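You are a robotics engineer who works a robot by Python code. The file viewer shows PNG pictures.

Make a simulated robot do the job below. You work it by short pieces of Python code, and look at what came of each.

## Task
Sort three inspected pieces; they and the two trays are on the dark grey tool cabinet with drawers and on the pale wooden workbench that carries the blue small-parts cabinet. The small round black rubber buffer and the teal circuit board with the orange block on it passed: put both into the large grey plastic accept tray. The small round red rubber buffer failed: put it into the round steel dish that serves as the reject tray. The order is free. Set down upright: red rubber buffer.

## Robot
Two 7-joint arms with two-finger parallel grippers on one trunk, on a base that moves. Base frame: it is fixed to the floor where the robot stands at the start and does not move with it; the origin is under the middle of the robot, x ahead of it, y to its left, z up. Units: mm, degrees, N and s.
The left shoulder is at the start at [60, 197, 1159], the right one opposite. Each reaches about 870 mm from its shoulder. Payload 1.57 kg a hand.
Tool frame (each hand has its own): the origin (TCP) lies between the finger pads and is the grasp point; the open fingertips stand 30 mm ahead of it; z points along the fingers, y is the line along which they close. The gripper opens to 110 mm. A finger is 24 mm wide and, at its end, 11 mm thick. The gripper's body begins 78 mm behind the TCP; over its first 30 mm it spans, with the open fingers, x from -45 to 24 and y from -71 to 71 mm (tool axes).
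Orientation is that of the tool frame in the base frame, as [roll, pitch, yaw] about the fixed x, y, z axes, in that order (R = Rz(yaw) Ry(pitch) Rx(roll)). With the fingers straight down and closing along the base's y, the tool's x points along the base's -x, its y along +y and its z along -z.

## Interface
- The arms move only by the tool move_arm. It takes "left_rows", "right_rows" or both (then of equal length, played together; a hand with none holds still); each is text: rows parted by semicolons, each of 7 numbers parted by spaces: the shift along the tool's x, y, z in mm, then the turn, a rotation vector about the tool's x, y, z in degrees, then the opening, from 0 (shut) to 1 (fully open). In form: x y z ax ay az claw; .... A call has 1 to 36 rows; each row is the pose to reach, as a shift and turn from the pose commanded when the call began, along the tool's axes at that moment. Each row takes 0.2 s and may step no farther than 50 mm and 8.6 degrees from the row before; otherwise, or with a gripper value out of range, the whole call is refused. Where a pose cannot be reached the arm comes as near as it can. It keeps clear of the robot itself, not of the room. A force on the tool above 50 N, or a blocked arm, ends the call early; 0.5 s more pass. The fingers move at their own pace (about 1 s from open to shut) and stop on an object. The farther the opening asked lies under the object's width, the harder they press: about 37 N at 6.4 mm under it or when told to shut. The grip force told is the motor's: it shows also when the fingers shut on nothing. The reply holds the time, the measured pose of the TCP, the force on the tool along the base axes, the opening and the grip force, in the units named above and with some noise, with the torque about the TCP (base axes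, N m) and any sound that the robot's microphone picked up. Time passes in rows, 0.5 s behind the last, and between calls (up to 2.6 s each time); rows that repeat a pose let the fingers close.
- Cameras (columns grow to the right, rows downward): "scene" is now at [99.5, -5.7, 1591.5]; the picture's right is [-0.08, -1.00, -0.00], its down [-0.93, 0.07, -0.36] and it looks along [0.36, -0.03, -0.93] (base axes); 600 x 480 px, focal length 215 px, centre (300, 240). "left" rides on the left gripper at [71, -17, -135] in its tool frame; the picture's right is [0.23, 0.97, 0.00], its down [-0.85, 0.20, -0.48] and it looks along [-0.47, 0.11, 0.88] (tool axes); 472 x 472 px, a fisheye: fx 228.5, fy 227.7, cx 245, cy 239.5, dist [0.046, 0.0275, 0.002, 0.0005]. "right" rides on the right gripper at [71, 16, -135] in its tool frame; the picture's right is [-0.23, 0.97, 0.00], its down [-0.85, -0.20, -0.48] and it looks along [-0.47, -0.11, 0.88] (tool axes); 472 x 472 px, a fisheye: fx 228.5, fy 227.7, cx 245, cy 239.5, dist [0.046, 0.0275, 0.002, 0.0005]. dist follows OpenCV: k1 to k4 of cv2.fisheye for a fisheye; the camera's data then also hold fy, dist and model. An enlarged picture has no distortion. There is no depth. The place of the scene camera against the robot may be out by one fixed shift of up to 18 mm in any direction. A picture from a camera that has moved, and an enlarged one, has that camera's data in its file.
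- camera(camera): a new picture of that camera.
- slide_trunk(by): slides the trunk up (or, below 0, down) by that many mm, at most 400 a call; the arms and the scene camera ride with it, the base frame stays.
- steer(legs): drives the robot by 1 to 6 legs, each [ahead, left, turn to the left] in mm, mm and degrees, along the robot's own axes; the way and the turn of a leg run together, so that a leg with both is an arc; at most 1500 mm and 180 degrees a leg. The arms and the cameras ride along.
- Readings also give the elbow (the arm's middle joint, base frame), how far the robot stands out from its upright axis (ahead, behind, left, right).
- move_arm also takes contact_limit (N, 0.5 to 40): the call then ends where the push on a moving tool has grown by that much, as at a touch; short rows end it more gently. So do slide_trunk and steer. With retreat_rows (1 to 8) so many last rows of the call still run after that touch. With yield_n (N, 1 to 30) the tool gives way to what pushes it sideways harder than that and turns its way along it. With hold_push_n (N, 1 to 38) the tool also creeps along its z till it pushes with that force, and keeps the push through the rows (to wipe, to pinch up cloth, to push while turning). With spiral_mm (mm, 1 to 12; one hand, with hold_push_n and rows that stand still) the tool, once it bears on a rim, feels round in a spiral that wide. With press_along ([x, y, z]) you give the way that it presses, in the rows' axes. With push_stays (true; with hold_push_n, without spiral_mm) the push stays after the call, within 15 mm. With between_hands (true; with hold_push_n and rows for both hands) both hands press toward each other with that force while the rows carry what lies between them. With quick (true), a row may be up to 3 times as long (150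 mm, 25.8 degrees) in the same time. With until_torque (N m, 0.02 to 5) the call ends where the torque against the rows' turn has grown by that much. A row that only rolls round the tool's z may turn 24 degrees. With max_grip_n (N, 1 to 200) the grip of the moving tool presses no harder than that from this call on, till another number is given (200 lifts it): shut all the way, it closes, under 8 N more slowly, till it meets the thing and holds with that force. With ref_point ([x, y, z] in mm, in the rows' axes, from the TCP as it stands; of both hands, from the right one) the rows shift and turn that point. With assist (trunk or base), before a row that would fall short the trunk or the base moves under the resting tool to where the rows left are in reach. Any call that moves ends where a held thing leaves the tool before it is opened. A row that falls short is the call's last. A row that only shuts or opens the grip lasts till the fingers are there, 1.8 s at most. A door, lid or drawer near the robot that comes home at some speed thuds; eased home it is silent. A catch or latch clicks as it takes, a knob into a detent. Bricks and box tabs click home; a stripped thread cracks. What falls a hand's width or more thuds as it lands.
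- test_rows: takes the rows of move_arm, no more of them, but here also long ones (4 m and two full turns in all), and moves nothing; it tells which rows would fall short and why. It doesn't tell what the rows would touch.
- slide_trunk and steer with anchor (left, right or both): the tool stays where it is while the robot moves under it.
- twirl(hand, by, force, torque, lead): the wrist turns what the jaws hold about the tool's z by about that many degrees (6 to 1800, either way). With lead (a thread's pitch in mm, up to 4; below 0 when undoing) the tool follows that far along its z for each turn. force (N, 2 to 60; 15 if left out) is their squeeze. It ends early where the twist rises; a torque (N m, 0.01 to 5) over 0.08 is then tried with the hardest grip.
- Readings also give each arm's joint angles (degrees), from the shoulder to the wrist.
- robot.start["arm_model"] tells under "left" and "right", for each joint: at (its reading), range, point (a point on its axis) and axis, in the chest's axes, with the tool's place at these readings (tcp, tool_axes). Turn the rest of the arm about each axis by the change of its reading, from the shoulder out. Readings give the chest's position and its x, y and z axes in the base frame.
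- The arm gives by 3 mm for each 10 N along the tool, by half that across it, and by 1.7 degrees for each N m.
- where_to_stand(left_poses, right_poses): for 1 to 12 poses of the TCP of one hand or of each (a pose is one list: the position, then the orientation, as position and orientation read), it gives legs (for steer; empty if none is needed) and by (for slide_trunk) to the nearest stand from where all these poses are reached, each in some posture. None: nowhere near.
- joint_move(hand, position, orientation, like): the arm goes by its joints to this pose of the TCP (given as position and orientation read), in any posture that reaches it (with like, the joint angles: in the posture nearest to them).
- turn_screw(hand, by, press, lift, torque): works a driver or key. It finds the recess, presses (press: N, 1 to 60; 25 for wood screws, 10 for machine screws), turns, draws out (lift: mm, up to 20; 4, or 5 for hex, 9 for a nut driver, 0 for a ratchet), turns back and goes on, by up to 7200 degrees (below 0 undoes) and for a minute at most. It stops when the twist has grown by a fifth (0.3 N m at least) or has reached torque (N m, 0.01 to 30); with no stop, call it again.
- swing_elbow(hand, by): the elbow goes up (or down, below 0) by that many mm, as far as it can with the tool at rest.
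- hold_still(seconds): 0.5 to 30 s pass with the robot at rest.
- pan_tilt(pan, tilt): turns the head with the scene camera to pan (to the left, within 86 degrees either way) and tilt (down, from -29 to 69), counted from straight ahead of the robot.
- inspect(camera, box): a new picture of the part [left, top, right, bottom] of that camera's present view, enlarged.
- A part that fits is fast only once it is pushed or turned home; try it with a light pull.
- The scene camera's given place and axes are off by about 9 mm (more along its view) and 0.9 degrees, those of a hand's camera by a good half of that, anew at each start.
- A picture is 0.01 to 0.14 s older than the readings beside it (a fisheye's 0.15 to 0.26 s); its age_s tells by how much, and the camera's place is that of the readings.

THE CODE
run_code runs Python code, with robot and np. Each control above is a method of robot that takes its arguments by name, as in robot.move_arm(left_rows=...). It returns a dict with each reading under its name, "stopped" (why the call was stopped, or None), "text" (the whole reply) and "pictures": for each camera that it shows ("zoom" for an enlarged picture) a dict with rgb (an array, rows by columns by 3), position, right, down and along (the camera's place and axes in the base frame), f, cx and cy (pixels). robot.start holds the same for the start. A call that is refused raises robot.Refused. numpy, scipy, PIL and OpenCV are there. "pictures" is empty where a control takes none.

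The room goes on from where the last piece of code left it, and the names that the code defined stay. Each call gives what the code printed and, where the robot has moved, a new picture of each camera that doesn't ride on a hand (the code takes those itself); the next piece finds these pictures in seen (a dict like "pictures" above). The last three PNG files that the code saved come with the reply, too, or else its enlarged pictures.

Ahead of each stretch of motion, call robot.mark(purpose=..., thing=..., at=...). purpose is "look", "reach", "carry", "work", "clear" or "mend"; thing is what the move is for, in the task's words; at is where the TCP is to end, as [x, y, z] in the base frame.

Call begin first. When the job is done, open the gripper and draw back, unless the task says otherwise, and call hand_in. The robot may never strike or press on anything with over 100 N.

Request:
begin()

```text
The code runs in /workdir/runs/start0.
clock: 0.0
left_position: [432.2, 127.4, 1213.1]
left_orientation: [179.9, -0.1, -180.0]
left_wrist_force: [0.1, 0.5, -0.2]
left_wrist_torque: [0.02, 0.01, -0.01]
left_width: 109.9
left_finger_force: 0.0
left_joint angles: [-7.6, 5.5, 3.3, 92.7, -0.3, 81.8, 10.9]
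left_elbow: [124.2, 187.4, 1466.3]
right_position: [390.3, -224.7, 1106.6]
right_orientation: [-180.0, -0.2, -180.0]
right_wrist_force: [0.4, 0.6, -0.4]
right_wrist_torque: [0.0, 0.03, 0.01]
right_width: 110.0
right_finger_force: 0.0
right_joint angles: [-0.8, 1.0, -5.7, 117.8, 0.1, 61.1, -4.9]
right_elbow: [98.3, -199.1, 1468.5]
trunk travel left (down, up): [-654.0, 336.0]
robot x, y, heading: [-0.9, 2.3, 0.1]
stands out: [477.0, 322.0, 292.0, 296.0]
chest position: [1.0, -0.7, 1157.8]
chest axes: [[1.0, 0.0, -0.0016], [0.0, 1.0, 0.0003], [0.0016, -0.0003, 1.0]]
head pan, tilt: [-4.5, 68.7]
at 0 s; pictures: scene
```

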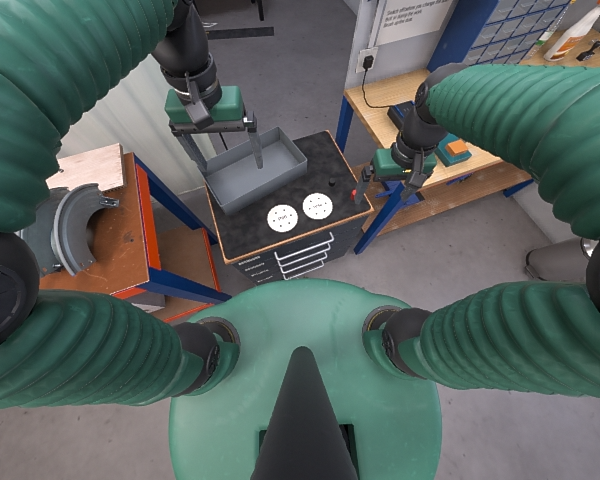

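```python
from PIL import Image
import json
s=robot.start
print(s.keys())
for k,v in s.items():
    if k not in('pictures',): print(k, v)
p=s['pictures']['scene']
print({k:v for k,v in p.items() if k!='rgb'})
def save(p,name,scale=1):
    im=Image.fromarray(np.asarray(p['rgb']).astype(np.uint8))
    if scale!=1: im=im.resize((int(im.width*scale),int(im.height*scale)),Image.LANCZOS)
    im.save(name)
z=robot.inspect(camera='scene',box=[190,110,390,270]); z1=z['pictures']['zoom']; print({k:v for k,v in z1.items() if k!='rgb'}, z1['rgb'].shape)
save(z1,'a.png')
z=robot.inspect(camera='scene',box=[340,20,600,228]); z2=z['pictures']['zoom']; save(z2,'b.png')
save(p,'c.png',2)
```

```text
dict_keys(['stopped', 'text', 'clock', 'left_position', 'left_orientation', 'left_wrist_force', 'left_wrist_torque', 'left_width', 'left_finger_force', 'left_joint angles', 'left_elbow', 'right_position', 'right_orientation', 'right_wrist_force', 'right_wrist_torque', 'right_width', 'right_finger_force', 'right_joint angles', 'right_elbow', 'trunk travel left (down, up)', 'robot x, y, heading', 'stands out', 'chest position', 'chest axes', 'head pan, tilt', 'pictures', 'arm_model'])
stopped None
text clock: 0.0
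left_position: [432.2, 127.4, 1213.1]
left_orientation: [179.9, -0.1, -180.0]
left_wrist_force: [0.1, 0.5, -0.2]
left_wrist_torque: [0.02, 0.01, -0.01]
left_width: 109.9
left_finger_force: 0.0
left_joint angles: [-7.6, 5.5, 3.3, 92.7, -0.3, 81.8, 10.9]
left_elbow: [124.2, 187.4, 1466.3]
right_position: [390.3, -224.7, 1106.6]
right_orientation: [-180.0, -0.2, -180.0]
right_wrist_force: [0.4, 0.6, -0.4]
right_wrist_torque: [0.0, 0.03, 0.01]
right_width: 110.0
right_finger_force: 0.0
right_joint angles: [-0.8, 1.0, -5.7, 117.8, 0.1, 61.1, -4.9]
right_elbow: [98.3, -199.1, 1468.5]
trunk travel left (down, up): [-654.0, 336.0]
robot x, y, heading: [-0.9, 2.3, 0.1]
stands out: [477.0, 322.0, 292.0, 296.0]
chest position: [1.0, -0.7, 1157.8]
chest axes: [[1.0, 0.0, -0.0016], [0.0, 1.0, 0.0003], [0.0016, -0.0003, 1.0]]
head pan, tilt: [-4.5, 68.7]
clock 0.0
left_position [432.2, 127.4, 1213.1]
left_orientation [179.9, -0.1, -180.0]
left_wrist_force [0.1, 0.5, -0.2]
left_wrist_torque [0.02, 0.01, -0.01]
left_width 109.9
left_finger_force 0.0
left_joint angles [-7.6, 5.5, 3.3, 92.7, -0.3, 81.8, 10.9]
left_elbow [124.2, 187.4, 1466.3]
right_position [390.3, -224.7, 1106.6]
right_orientation [-180.0, -0.2, -180.0]
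right_wrist_force [0.4, 0.6, -0.4]
right_wrist_torque [0.0, 0.03, 0.01]
right_width 110.0
right_finger_force 0.0
right_joint angles [-0.8, 1.0, -5.7, 117.8, 0.1, 61.1, -4.9]
right_elbow [98.3, -199.1, 1468.5]
trunk travel left (down, up) [-654.0, 336.0]
robot x, y, heading [-0.9, 2.3, 0.1]
stands out [477.0, 322.0, 292.0, 296.0]
chest position [1.0, -0.7, 1157.8]
chest axes [[1.0, 0.0, -0.0016], [0.0, 1.0, 0.0003], [0.0016, -0.0003, 1.0]]
head pan, tilt [-4.5, 68.7]
arm_model {'left': {'at': [-7.6, 5.51, 3.29, 92.7, -0.32, 81.78, 10.92], 'range': [[-129.0, 129.0], [-18.0, 155.0], [-147.0, 147.0], [2.0, 147.0], [-164.0, 164.0], [-115.0, 115.0], [-172.0, 172.0]], 'point': [[58.3, 197.5, -99.0], [58.2, 197.5, 1.0], [66.9, 196.4, 93.8], [121.9, 187.0, 306.9], [223.1, 167.6, 328.1], [427.6, 128.2, 298.4], [427.8, 128.2, 228.4]], 'axis': [[-0.0016, 0.0003, 1.0], [0.1322, 0.9912, -0.0001], [-0.0936, 0.0124, -0.9955], [0.1887, 0.982, -0.0055], [-0.9721, 0.1875, 0.141], [0.1895, 0.9819, 0.0001], [-0.0021, 0.0003, 1.0]], 'slides': [False, False, False, False, False, False, False], 'tcp': [428.1, 128.1, 55.4], 'tool_axes': [[-1.0, 0.0001, -0.0021], [0.0001, 1.0, -0.0003], [0.0021, -0.0003, -1.0]]}, 'right': {'at': [-0.79, 1.05, -5.67, 117.81, 0.12, 61.12, -4.94], 'range': [[-129.0, 129.0], [-18.0, 155.0], [-147.0, 147.0], [2.0, 147.0], [-164.0, 164.0], [-115.0, 115.0], [-172.0, 172.0]], 'point': [[58.3, -196.9, -98.9], [58.2, -196.9, 1.1], [59.7, -196.8, 94.3], [98.7, -199.7, 311.1], [202.2, -208.6, 294.6], [385.9, -224.5, 193.4], [386.1, -224.5, 123.4]], 'axis': [[0.0016, -0.0003, -1.0], [-0.0139, 0.9999, -0.0003], [0.0167, 0.0005, 0.9999], [0.0851, 0.9964, -0.0019], [0.8734, -0.0755, -0.4811], [0.0861, 0.9963, 0.0], [0.0022, -0.0002, -1.0]], 'slides': [False, False, False, False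, False, False, False], 'tcp': [386.5, -224.5, -49.6], 'tool_axes': [[-1.0, 0.0001, -0.0022], [0.0001, 1.0, -0.0002], [0.0022, -0.0002, -1.0]]}}
{'position': array([  99.5,   -5.7, 1591.5]), 'right': array([-7.78e-02, -9.97e-01, -2.00e-04]), 'down': array([-0.9292,  0.0726, -0.3623]), 'along': array([ 0.3612, -0.028 , -0.9321]), 'f': 214.6, 'cx': 300.0, 'cy': 240.0, 'age_s': 0.118}
{'position': array([  99.5,   -5.7, 1591.5]), 'right': array([-7.78e-02, -9.97e-01, -2.00e-04]), 'down': array([-0.9292,  0.0726, -0.3623]), 'along': array([ 0.3612, -0.028 , -0.9321]), 'f': 643.9, 'cx': 330.0, 'cy': 390.0, 'age_s': 0.118} (480, 600, 3)
at 0 s; pictures: a.png, b.png, c.png
```

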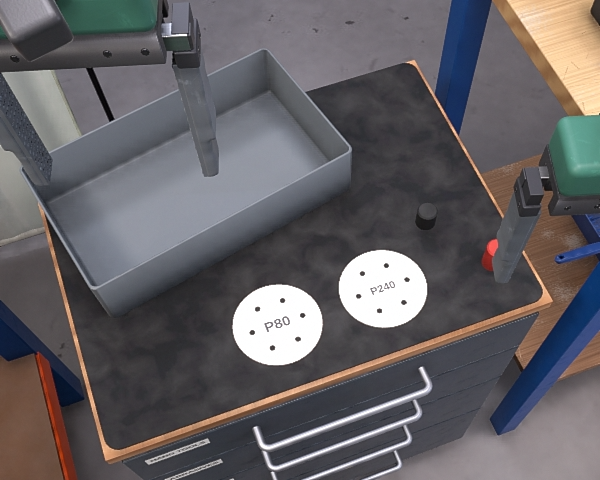

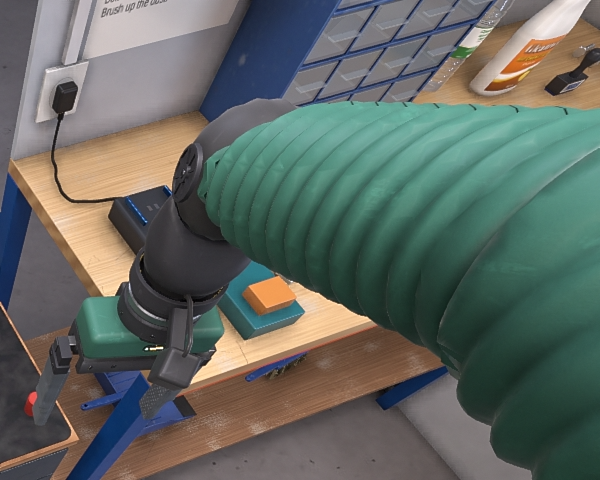

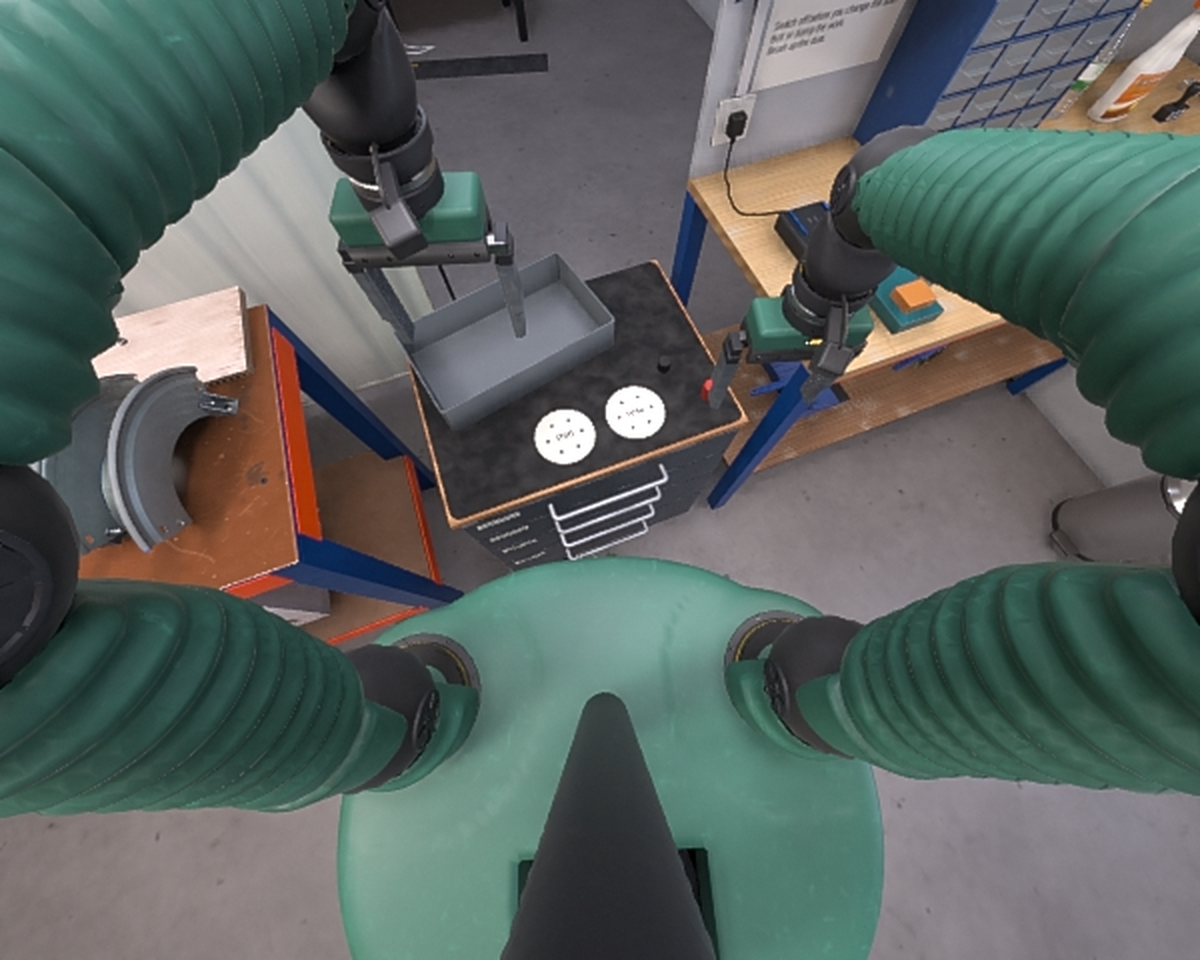

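```python
L0=robot.camera(camera='left')['pictures']['left']; R0=robot.camera(camera='right')['pictures']['right']
S0=s['pictures']['scene']
for p in (L0,R0): print({k:v for k,v in p.items() if k!='rgb'})
save(L0,'a.png',2); save(R0,'b.png',2)
```

```text
{'position': array([ 360.7,  110.2, 1346.2]), 'right': array([-2.277e-01,  9.738e-01, -9.000e-04]), 'down': array([0.8556, 0.2005, 0.4772]), 'along': array([ 0.4649,  0.1078, -0.8788]), 'f': 228.5, 'cx': 245.0, 'cy': 239.5, 'fy': 227.7, 'dist': array([0.046 , 0.0275, 0.002 , 0.0005]), 'model': 'fisheye', 'age_s': 0.195}
{'position': array([ 317.9, -208.5, 1241.2]), 'right': array([ 2.276e-01,  9.737e-01, -2.000e-04]), 'down': array([ 0.8552, -0.1997,  0.4784]), 'along': array([ 0.4658, -0.1091, -0.8782]), 'f': 228.5, 'cx': 245.0, 'cy': 239.5, 'fy': 227.7, 'dist': array([0.046 , 0.0275, 0.002 , 0.0005]), 'model': 'fisheye', 'age_s': 0.189}
at 0 s; pictures: a.png, b.png
```

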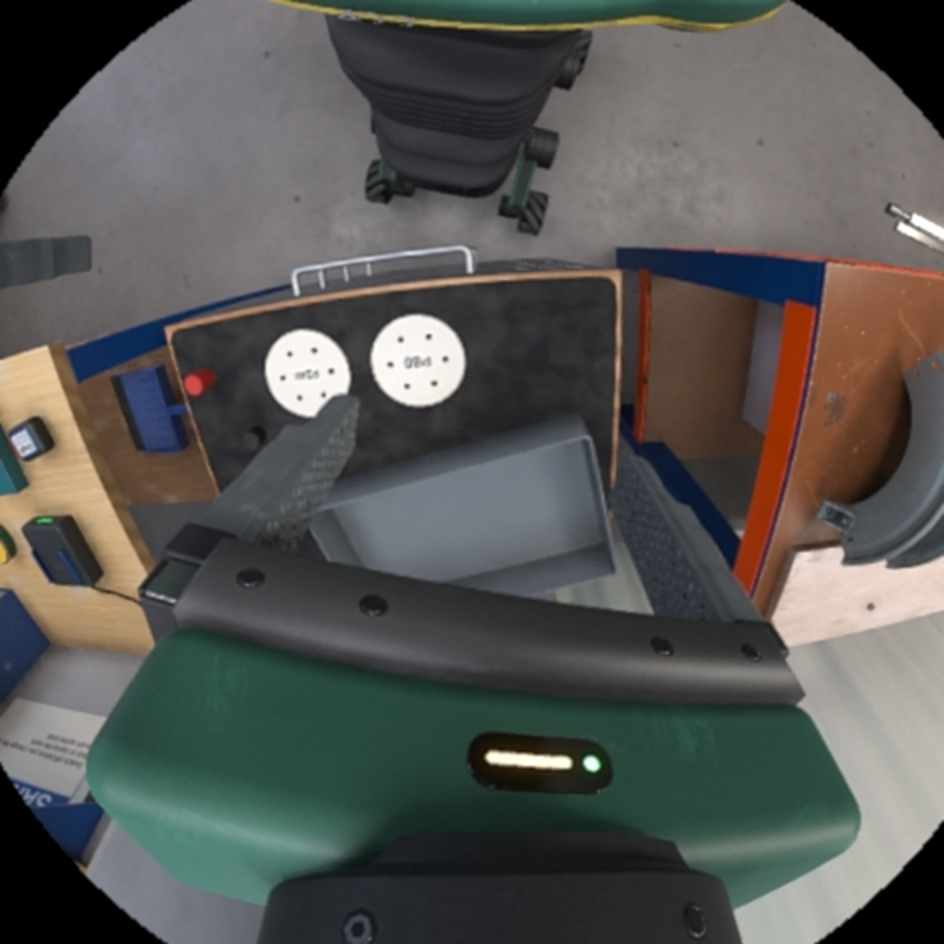

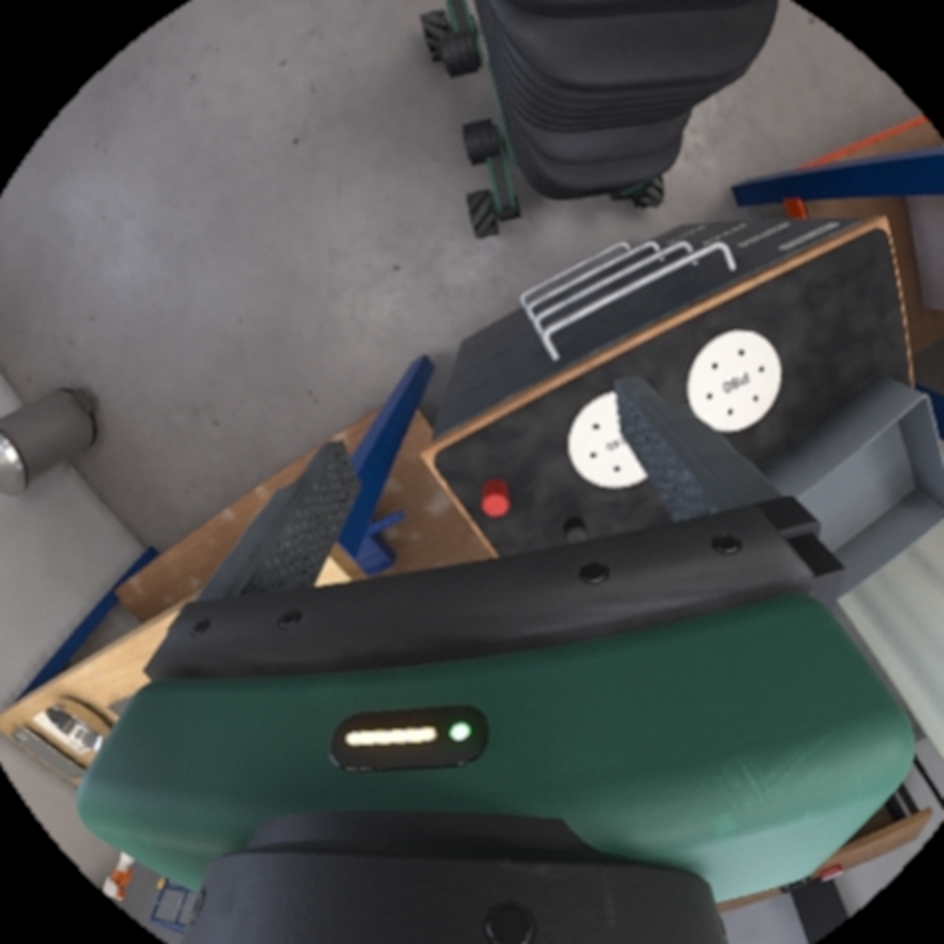

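```python
import cv2
from scipy.spatial.transform import Rotation as Rot
def ray(p,u,v):
    f=p['f']; fy=p.get('fy',f)
    x=(u-p['cx'])/f; y=(v-p['cy'])/fy
    if p.get('model')=='fisheye':
        td=np.hypot(x,y); k=p['dist']; th=td
        for _ in range(30):
            g=th*(1+k[0]*th**2+k[1]*th**4+k[2]*th**6+k[3]*th**8)-td
            dg=1+3*k[0]*th**2+5*k[1]*th**4+7*k[2]*th**6+9*k[3]*th**8
            th-=g/dg
        d=np.array([x/max(td,1e-9)*np.sin(th),y/max(td,1e-9)*np.sin(th),np.cos(th)])
    else: d=np.array([x,y,1.])
    w=d[0]*np.array(p['right'])+d[1]*np.array(p['down'])+d[2]*np.array(p['along'])
    return np.array(p['position'],float), w/np.linalg.norm(w)
def proj(p,X):
    d=np.array(X,float)-p['position']
    c=np.array([d@p['right'],d@p['down'],d@p['along']])
    f=p['f']; fy=p.get('fy',f)
    if p.get('model')=='fisheye':
        r=np.hypot(c[0],c[1]); th=np.arctan2(r,c[2]);k=p['dist']
        td=th*(1+k[0]*th**2+k[1]*th**4+k[2]*th**6+k[3]*th**8)
        return np.array([p['cx']+f*td*c[0]/r,p['cy']+fy*td*c[1]/r])
    return np.array([p['cx']+f*c[0]/c[2],p['cy']+fy*c[1]/c[2]])
def onz(p,u,v,z):
    o,d=ray(p,u,v); return o+d*(z-o[2])/d[2]
def tri(*obs):
    A=np.zeros((3,3));b=np.zeros(3);rs=[]
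    for p,u,v in obs:
        o,d=ray(p,u,v);M=np.eye(3)-np.outer(d,d);A+=M;b+=M@o;rs.append((o,M))
    X=np.linalg.solve(A,b)
    return X.round(1),[round(float(np.linalg.norm(M@(X-o))),1) for o,M in rs]
def zoom(cam,box,name=None):
    p=robot.inspect(camera=cam,box=[int(b) for b in box])['pictures']['zoom']
    if name: save(p,name)
    return p
np.set_printoptions(suppress=True,precision=2)
print('P80',tri((z1,277.5,324),(L0,418/2,360/2),(R0,735/2,381/2)))
print('P240',tri((z1,383,288),(L0,307/2,373/2)))
print('red top',tri((L0,195/2,384/2),(R0,496/2,505/2)))
print('black top',tri((z1,427,211),(R0,575/2,534/2),(L0,250/2,440/2)))
print('corner',tri((z1,551,301),(L0,166/2,327/2),(R0,422/2,455/2)))
print('corner',tri((z1,107,462),(L0,621/2,270/2),(R0,887/2,216/2)))
za=zoom('right',[0,310,100,410],'a.png')
zb=zoom('left',[0,180,130,310],'b.png')
zc=zoom('scene',[410,110,490,174],'c.png')
```

```text
P80 (array([520. ,  43.2, 758.9]), [11.0, 6.5, 8.3])
P240 (array([ 584.7, -118.3,  730.7]), [10.0, 10.0])
red top (array([ 604.3, -268.4,  775.7]), [2.8, 2.8])
black top (array([ 680.3, -185.8,  775.7]), [17.7, 12.8, 6.7])
corner (array([ 539.9, -355.5,  737.4]), [17.3, 6.5, 11.6])
corner (array([341.1, 274.7, 752.5]), [3.5, 1.8, 5.1])
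at 0 s; pictures: a.png, b.png, c.png
```

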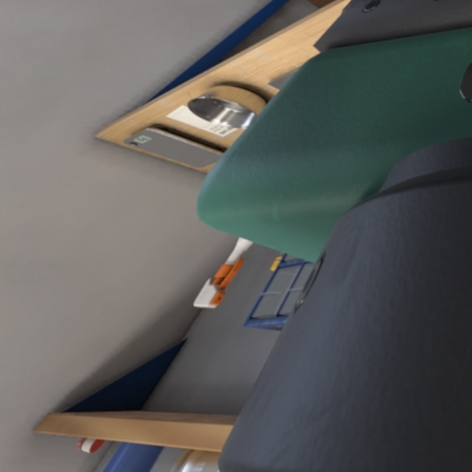

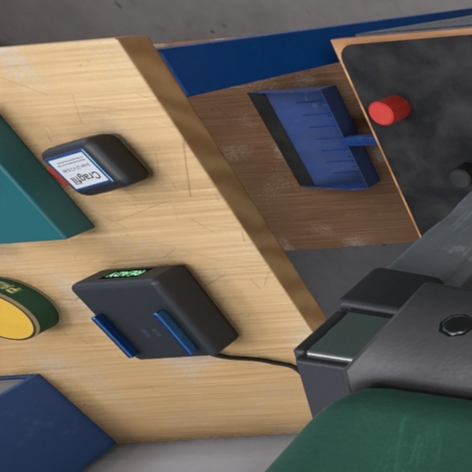

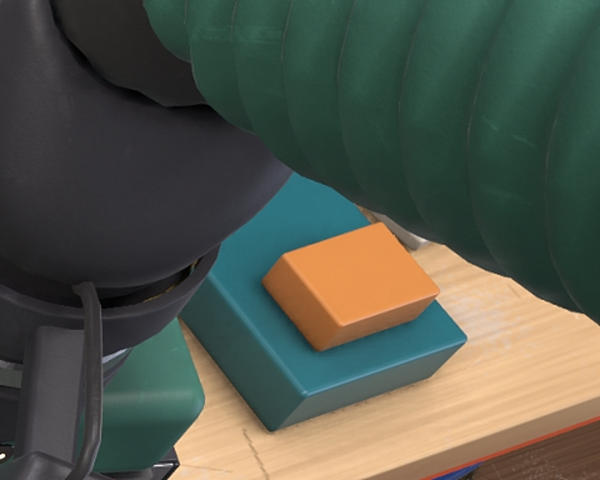

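```python
zs=zoom('scene',[295,160,385,232],'a.png')
zr=zoom('right',[205,190,325,310],'b.png')
zl=zoom('left',[70,140,180,250],'c.png')
```

```text
at 0 s; pictures: a.png, b.png, c.png
```

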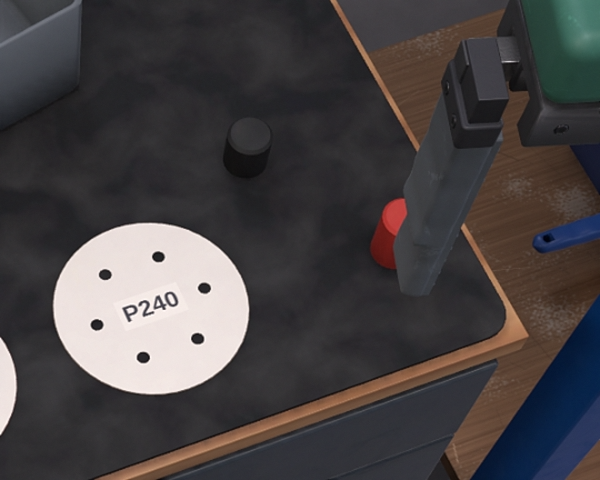

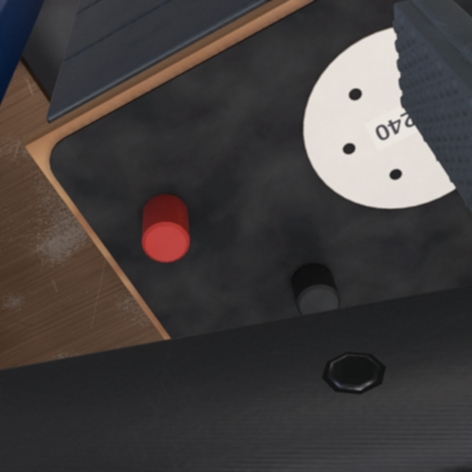

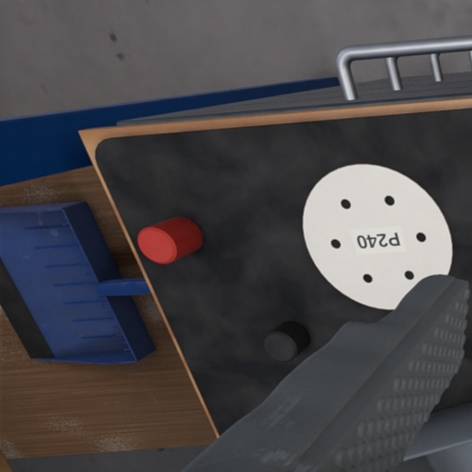

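```python
zs2=zoom('scene',[200,160,340,272],'a.png')
zr2=zoom('right',[320,95,472,247],'b.png')
zl2=zoom('left',[170,115,330,275],'c.png')
```

```text
at 0 s; pictures: a.png, b.png, c.png
```

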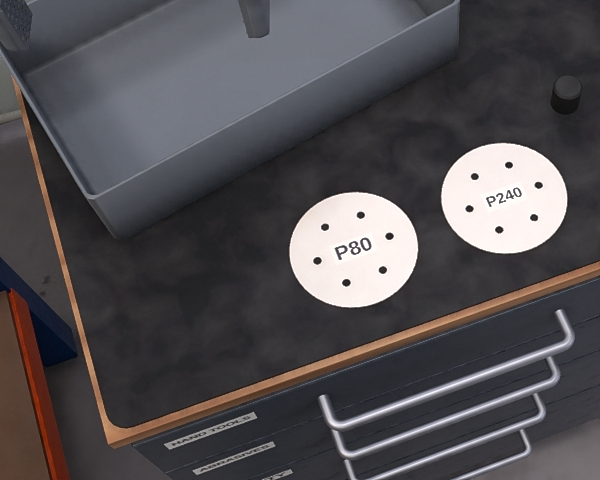

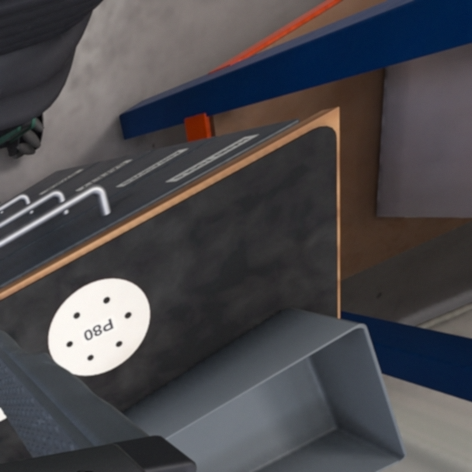

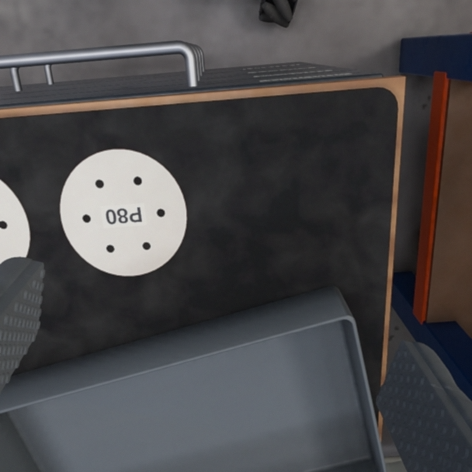

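```python
for p in (zs,zs2,z1,z2,zc): p['cam']='scene'; p['Rm']=np.array([S0['right'],S0['down'],S0['along']]).T
for p in (zr,zr2,za,R0): p['cam']='right'; p['Rm']=np.array([R0['right'],R0['down'],R0['along']]).T
for p in (zl,zl2,zb,L0): p['cam']='left'; p['Rm']=np.array([L0['right'],L0['down'],L0['along']]).T
S0['cam']='scene'; S0['Rm']=zs['Rm']
CUR={'scene':S0,'left':L0,'right':R0}
def shot(cam,name=None,scale=2):
    p=robot.camera(camera=cam)['pictures'][cam]; p['cam']=cam; p['Rm']=np.array([p['right'],p['down'],p['along']]).T
    CUR[cam]=p
    if name: save(p,name,scale)
    return p
def zoom(cam,box,name=None,scale=1):
    p=robot.inspect(camera=cam,box=[int(b) for b in box])['pictures']['zoom']
    p['cam']=cam; p['Rm']=CUR[cam]['Rm']
    if name: save(p,name,scale)
    return p
zs3=zoom('scene',[175,110,285,198],'a.png')
zs4=zoom('scene',[340,140,440,220],'b.png')
zs5=zoom('scene',[330,50,450,146],'c.png')
for n,c in (('l',[432.2,127.4,1213.1]),('r',[390.3,-224.7,1106.6])):
    for sy in (1,-1):
        X=np.array(c)+[0,sy*55,-30]
        print(n,sy,proj(zs3 if n=='l' else zs4,X))
```

```text
l 1 [177.87 360.63]
l -1 [438.44 344.03]
r 1 [ 67.94 391.26]
r -1 [304.63 375.  ]
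at 0 s; pictures: a.png, b.png, c.png
```

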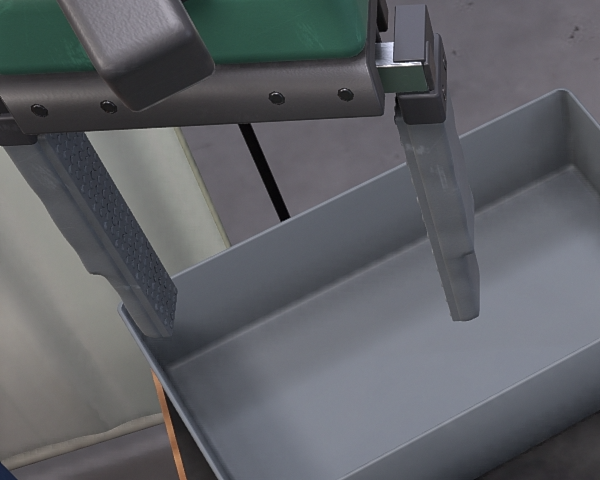

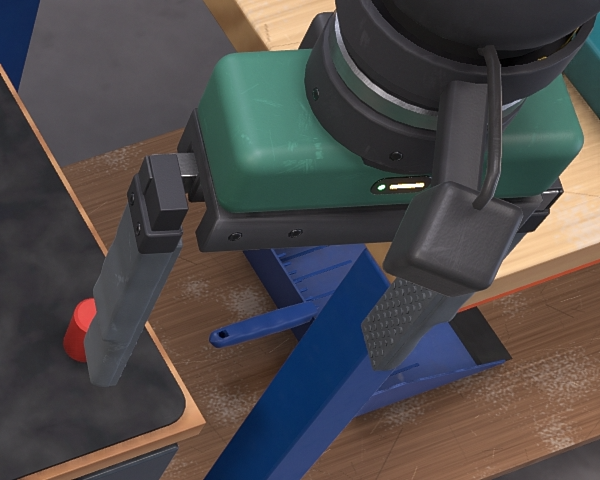

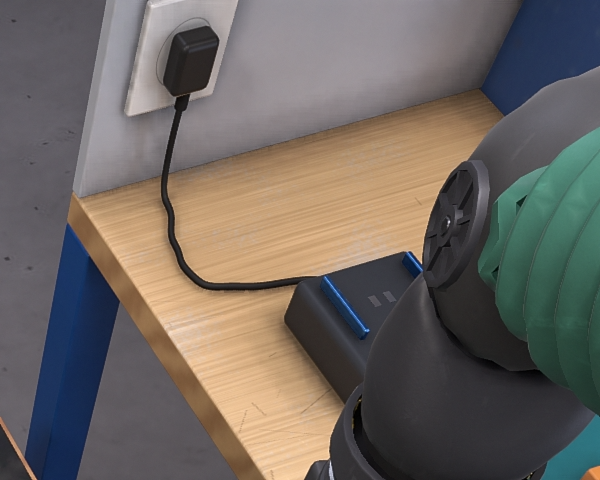

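```python
from scipy.optimize import least_squares
OBS={
 'a_l':[(zs,97,325),(zl,421,237)],
 'a_r':[(zs,204,288),(zl,336,243),(zr,349,148)],
 'a_tl':[(zs,105,274),(zl,409,275)],
 'a_tr':[(zs,158,257),(zl,368,278),(zr,395,174)],
 'a_bl':[(zs,143,357),(zl,389,200)],
 'a_br':[(zs,198,339),(zl,346,204),(zr,355,94)],
 'b_l':[(zs2,317,261),(zl2,161,213),(zr2,128,315)],
 'b_r':[(zs2,389,236),(zl2,87,218),(zr2,69,344)],
 'b_tl':[(zs2,325,227),(zl2,146,246),(zr2,119,344)],
 'b_tr':[(zs2,361,215),(zl2,110,248),(zr2,90,357)],
 'b_bl':[(zs2,346,283),(zl2,137,181),(zr2,106,300)],
 'b_br':[(zs2,383,270),(zl2,99,184),(zr2,76,315)],
 'cFR':[(zs,528,336),(zl,79,130),(zr,27,146)],
 'cFL':[(zs2,107,442),(zl2,405,77),(zr2,339,108)],
 'black':[(zs,250,135),(zl,280,346),(zr,318,301)],
 'red':[(zl,157,245),(zr,166,242)],
 'trayFL':[(zs2,91,195),(zl2,351,318),(zr2,364,325)],
 'legfoot':[(zl2,401,39),(zr2,120,115)],
 'tipL+':[(zs3,174,320)],'tipL-':[(zs3,452,305)],'tipR+':[(zs4,112,370)],'tipR-':[(zs4,367,355)],
}
KNOWN={'tipL+':([432.2,182.4,1183.1],3),'tipL-':([432.2,72.4,1183.1],3),'tipR+':([390.3,-169.7,1076.6],3),'tipR-':([390.3,-279.7,1076.6],3)}
PLANES=[[k for k in OBS if k[:2] in('a_','b_')],['cFR','cFL']]
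CAL={c:np.zeros(6) for c in('scene','left','right')}
def corr(p,cal=None):
    e=(cal or CAL)[p['cam']]; Rm=p['Rm']
    dR=Rot.from_rotvec(Rm@np.radians(e[:3])).as_matrix()
    q={k:v for k,v in p.items()}
    q['position']=np.array(p['position'])+Rm@e[3:]
    for k in('right','down','along'): q[k]=dR@np.array(p[k])
    return q
SIG={'scene':np.array([.7,.7,.7,12,12,18]),'left':np.array([.4,.4,.4,3.5,3.5,5]),'right':np.array([.4,.4,.4,3.5,3.5,5])}
def bundle(verbose=True):
    global CAL,PT
    names=list(OBS); cams=list(CAL)
    x0=np.concatenate([CAL[c] for c in cams]+[np.array(KNOWN[n][0],float) if n in KNOWN else tri(*[(corr(p),u,v) for p,u,v in OBS[n]])[0] for n in names])
    def res(x,det=False):
        cal={c:x[6*i:6*i+6] for i,c in enumerate(cams)}; P={n:x[18+3*i:21+3*i] for i,n in enumerate(names)}
        r=[cal[c]/SIG[c] for c in cams]; cache={}; D={}
        for n in names:
            for p,u,v in OBS[n]:
                if id(p) not in cache: cache[id(p)]=corr(p,cal)
                e=(proj(cache[id(p)],P[n])-[u,v])/p['f']/0.002
                r.append(e); D.setdefault(n,[]).append(round(float(np.linalg.norm(e)),1))
            if n in KNOWN: r.append((P[n]-KNOWN[n][0])/KNOWN[n][1])
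        for pl in PLANES:
            zz=np.array([P[n][2] for n in pl]); r.append((zz-zz.mean())/0.5)
        if det: return cal,P,D
        return np.concatenate(r)
    o=least_squares(res,x0,loss='soft_l1',f_scale=2)
    CAL,PT,D=res(o.x,True)
    if verbose:
        print(CAL,o.cost)
        for n in names: print(n,PT[n],D[n])
bundle()
print(np.linalg.norm(PT['a_l']-PT['a_r']),np.linalg.norm(PT['b_l']-PT['b_r']))
zr3=zoom('right',[140,160,360,300],'a.png',2)
zl3=zoom('left',[130,160,350,300],'b.png',2)
for p,c in ((zr3,[390.3,-224.7,1106.6]),(zl3,[432.2,127.4,1213.1])):
    print(p['rgb'].shape,[proj(corr(p),np.array(c)+[dx,sy*55,-30])*2 for sy in(1,-1) for dx in(-6,6)])
```

```text
{'scene': array([-0.44, -0.37, -0.64, -6.93,  1.74, 30.62]), 'left': array([-0.01, -0.02,  0.32,  0.83, -0.51, -1.55]), 'right': array([-0.15, -0.02,  0.04,  0.34,  3.4 ,  0.52])} 5.373129990856455
a_l [560.58 -68.16 745.41] [0.2, 0.1]
a_r [ 582.74 -140.36  745.42] [0.1, 0.2, 0.1]
a_tl [597.63 -76.72 745.42] [0.1, 0.0]
a_tr [ 608.71 -112.76  745.38] [0.2, 0.3, 0.3]
a_bl [534.86 -96.16 745.43] [0.2, 0.1]
a_br [ 546.15 -132.07  745.39] [0.2, 0.3, 0.1]
b_l [513.05  86.28 745.44] [0.3, 0.2, 0.2]
b_r [535.19  13.68 745.37] [0.2, 0.4, 0.4]
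b_tl [550.1   77.54 745.49] [0.3, 0.5, 0.6]
b_tr [560.46  41.1  745.44] [0.2, 0.1, 0.2]
b_bl [487.33  57.9  745.42] [0.4, 0.4, 0.2]
b_br [498.36  21.67 745.4 ] [0.1, 0.4, 0.4]
cFR [ 535.22 -345.56  741.8 ] [0.4, 0.1, 0.3]
cFL [342.92 281.75 741.76] [0.6, 0.3, 0.1]
black [ 679.8  -178.63  772.02] [0.4, 0.1, 0.2]
red [ 602.93 -267.75  783.01] [0.0, 0.0]
trayFL [547.58 280.04 833.95] [0.8, 0.5, 0.1]
legfoot [263.33 451.24  26.4 ] [0.1, 0.1]
tipL+ [ 431.81  182.54 1182.84] [0.0]
tipL- [ 431.83   72.32 1182.77] [0.0]
tipR+ [ 390.04 -169.42 1076.35] [0.1]
tipR- [ 389.8  -280.67 1076.87] [0.1]
75.51913455362813 75.90272269839903
(472, 472, 3) [array([719.25, 340.82]), array([724.3 , 397.66]), array([183.95, 458.68]), array([204.64, 508.37])]
(472, 472, 3) [array([760.06, 480.16]), array([739.74, 529.27]), array([225.63, 367.2 ]), array([220.83, 423.16])]
at 0 s; pictures: a.png, b.png
```

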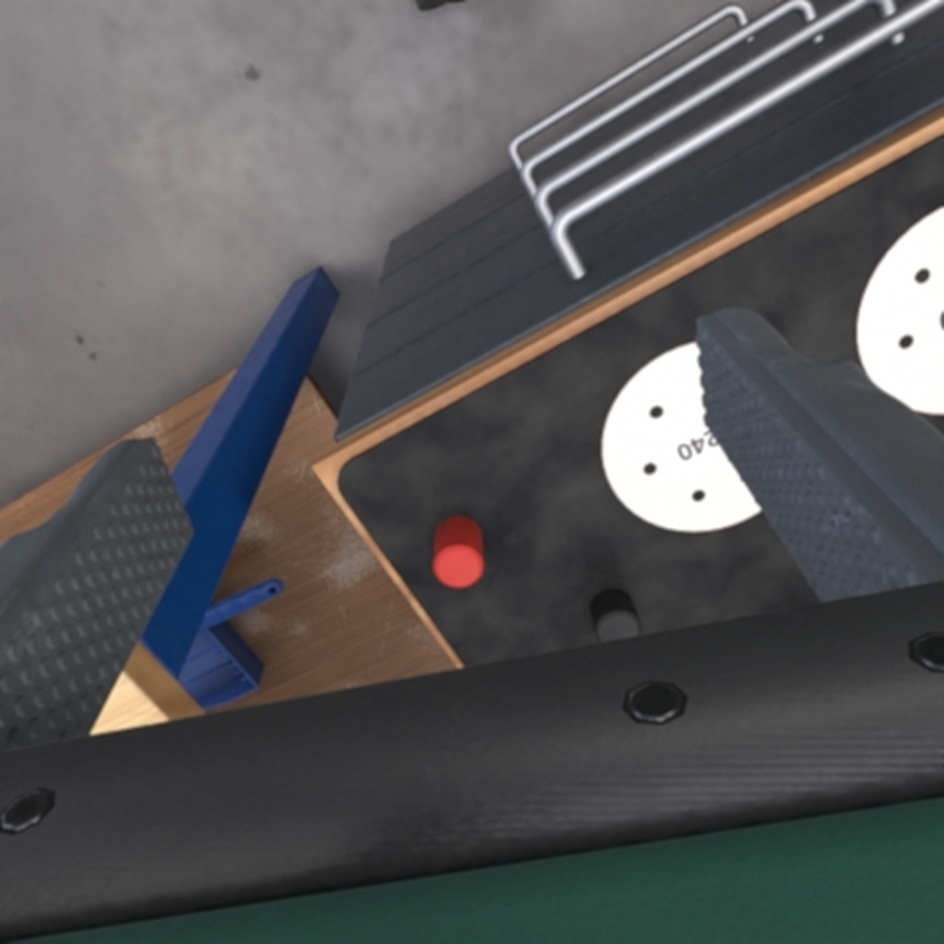

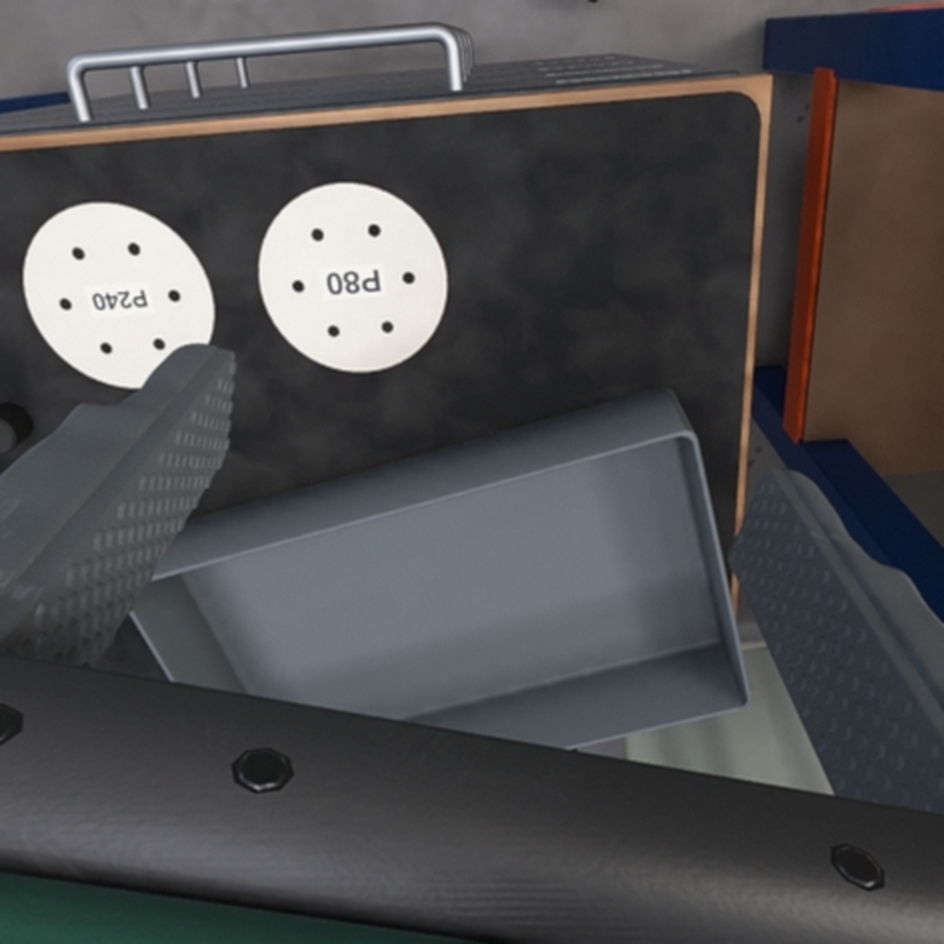

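```python
OBS['tipR+'].append((zr3,701/2,367/2)); OBS['tipR-'].append((zr3,174/2,483/2))
OBS['tipL+'].append((zl3,749/2,511/2)); OBS['tipL-'].append((zl3,231/2,398/2))
for k in KNOWN: KNOWN[k]=(KNOWN[k][0],1.0)
OBS['trayBL']=[(zl3,747/2,703/2),(zs3,119,308)]
OBS['wbFL']=[(zb,118,38),(zr3,121/2,674/2)]
OBS['rail']=[(zb,156,314),(zs5,366,333)]
OBS['rail2']=[(zb,190,354),(zs5,326,277)]
OBS['bluecab']=[(zb,118,443),(zs5,481,88)]
OBS['panhole']=[(zs4,222,335),(zr3,272/2,590/2)]
bundle()
C=corr
print('tray rim',[onz(C(z1),u,v,834) for u,v in((92,289),(352,151),(266,49))], PT['trayBL'])
print('cab back right',onz(C(z1),415,60,742))
zw=PT['wbFL'][2]
print('bench front edge',onz(C(zc),600,395,zw),onz(C(zs4),470,292,zw),'back left',onz(C(zs5),76,196,zw))
print('bench right corner',onz(C(za),100,137,zw),'dish',onz(C(za),228,110,zw+20))
print('board bottom corners',onz(C(zc),272,431,zw),onz(C(zc),432,377,zw))
for h in (30,40,50,60):
    print(h,'top',onz(C(zc),305,394,zw+h),onz(C(zc),467,339,zw+h))
print('board left cam bottom back-left',onz(C(zb),95,231,zw))
```

```text
{'scene': array([-0.17, -0.53, -0.68, -5.52,  3.57, 32.25]), 'left': array([ 0.05,  0.02,  0.17, -0.05, -0.9 , -4.4 ]), 'right': array([-0.01,  0.37,  0.1 ,  3.02,  4.18, -0.67])} 43.056681064755495
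a_l [554.61 -65.6  760.95] [0.2, 0.1]
a_r [ 576.04 -135.94  760.97] [0.5, 0.1, 0.3]
a_tl [590.91 -73.9  760.96] [0.2, 0.1]
a_tr [ 601.38 -108.94  760.93] [0.2, 0.3, 0.3]
a_bl [529.48 -93.06 760.96] [0.2, 0.1]
a_br [ 540.32 -127.94  760.94] [0.5, 0.4, 0.4]
b_l [507.82  85.4  760.98] [0.2, 0.1, 0.2]
b_r [529.52  14.43 760.91] [0.2, 0.5, 0.4]
b_tl [544.03  76.94 761.03] [0.1, 0.5, 0.5]
b_tr [554.18  41.31 760.98] [0.3, 0.1, 0.1]
b_bl [482.73  57.57 760.95] [0.4, 0.3, 0.1]
b_br [493.54  22.15 760.94] [0.1, 0.4, 0.4]
cFR [ 529.47 -335.65  758.51] [1.1, 0.7, 1.3]
cFL [341.21 275.96 758.4 ] [1.1, 0.5, 0.4]
black [ 670.95 -173.21  786.76] [1.0, 0.4, 1.0]
red [ 595.41 -259.83  798.26] [0.8, 0.7]
trayFL [541.62 275.3  847.28] [0.5, 0.8, 0.3]
legfoot [263.76 434.97  81.57] [0.2, 0.2]
tipL+ [ 432.6   182.47 1183.05] [0.8, 0.4]
tipL- [ 431.93   72.21 1182.95] [0.2, 0.1]
tipR+ [ 390.11 -169.32 1076.44] [0.7, 0.2]
tipR- [ 390.2  -280.12 1076.77] [0.4, 0.3]
trayBL [744.27 393.19 834.78] [0.6, 0.8]
wbFL [ 528.9  -405.02  917.85] [3.7, 14.7]
rail [ 850.59 -458.21  936.05] [0.6, 0.9]
rail2 [ 914.29 -440.51  935.48] [0.2, 0.2]
bluecab [1222.37 -681.95  886.65] [0.1, 0.1]
panhole [ 792.25 -503.98  446.95] [0.4, 0.3]
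tray rim [array([546.91, 281.95, 834.  ]), array([746.07, -69.14, 834.  ]), array([948.12,  46.53, 834.  ])] [744.27 393.19 834.78]
cab back right [1012.05 -198.95  742.  ]
bench front edge [ 616.03 -735.71  917.85] [ 521.64 -441.84  917.85] back left [1050.77 -256.73  917.85]
bench right corner [  891.31 -1596.21   917.85] dish [  822.   -1102.33   937.85]
board bottom corners [ 605.37 -567.9   917.85] [ 632.49 -657.07  917.85]
30 top [ 602.21 -563.49  947.85] [ 629.16 -650.85  947.85]
40 top [ 594.14 -554.3   957.85] [ 620.65 -640.23  957.85]
50 top [ 586.08 -545.11  967.85] [ 612.14 -629.62  967.85]
60 top [ 578.01 -535.92  977.85] [ 603.63 -619.    977.85]
board left cam bottom back-left [ 756.28 -507.59  917.85]
at 0 s; pictures: none, as the robot has not moved
```

```python
del OBS['wbFL']
zs6=zoom('scene',[330,215,450,311],'a.png',1.5)
zr4=zoom('right',[100,50,250,200],'b.png',2)
zl4=zoom('left',[50,30,190,170],'c.png',2)
```

```text
at 0 s; pictures: a.png, b.png, c.png
```

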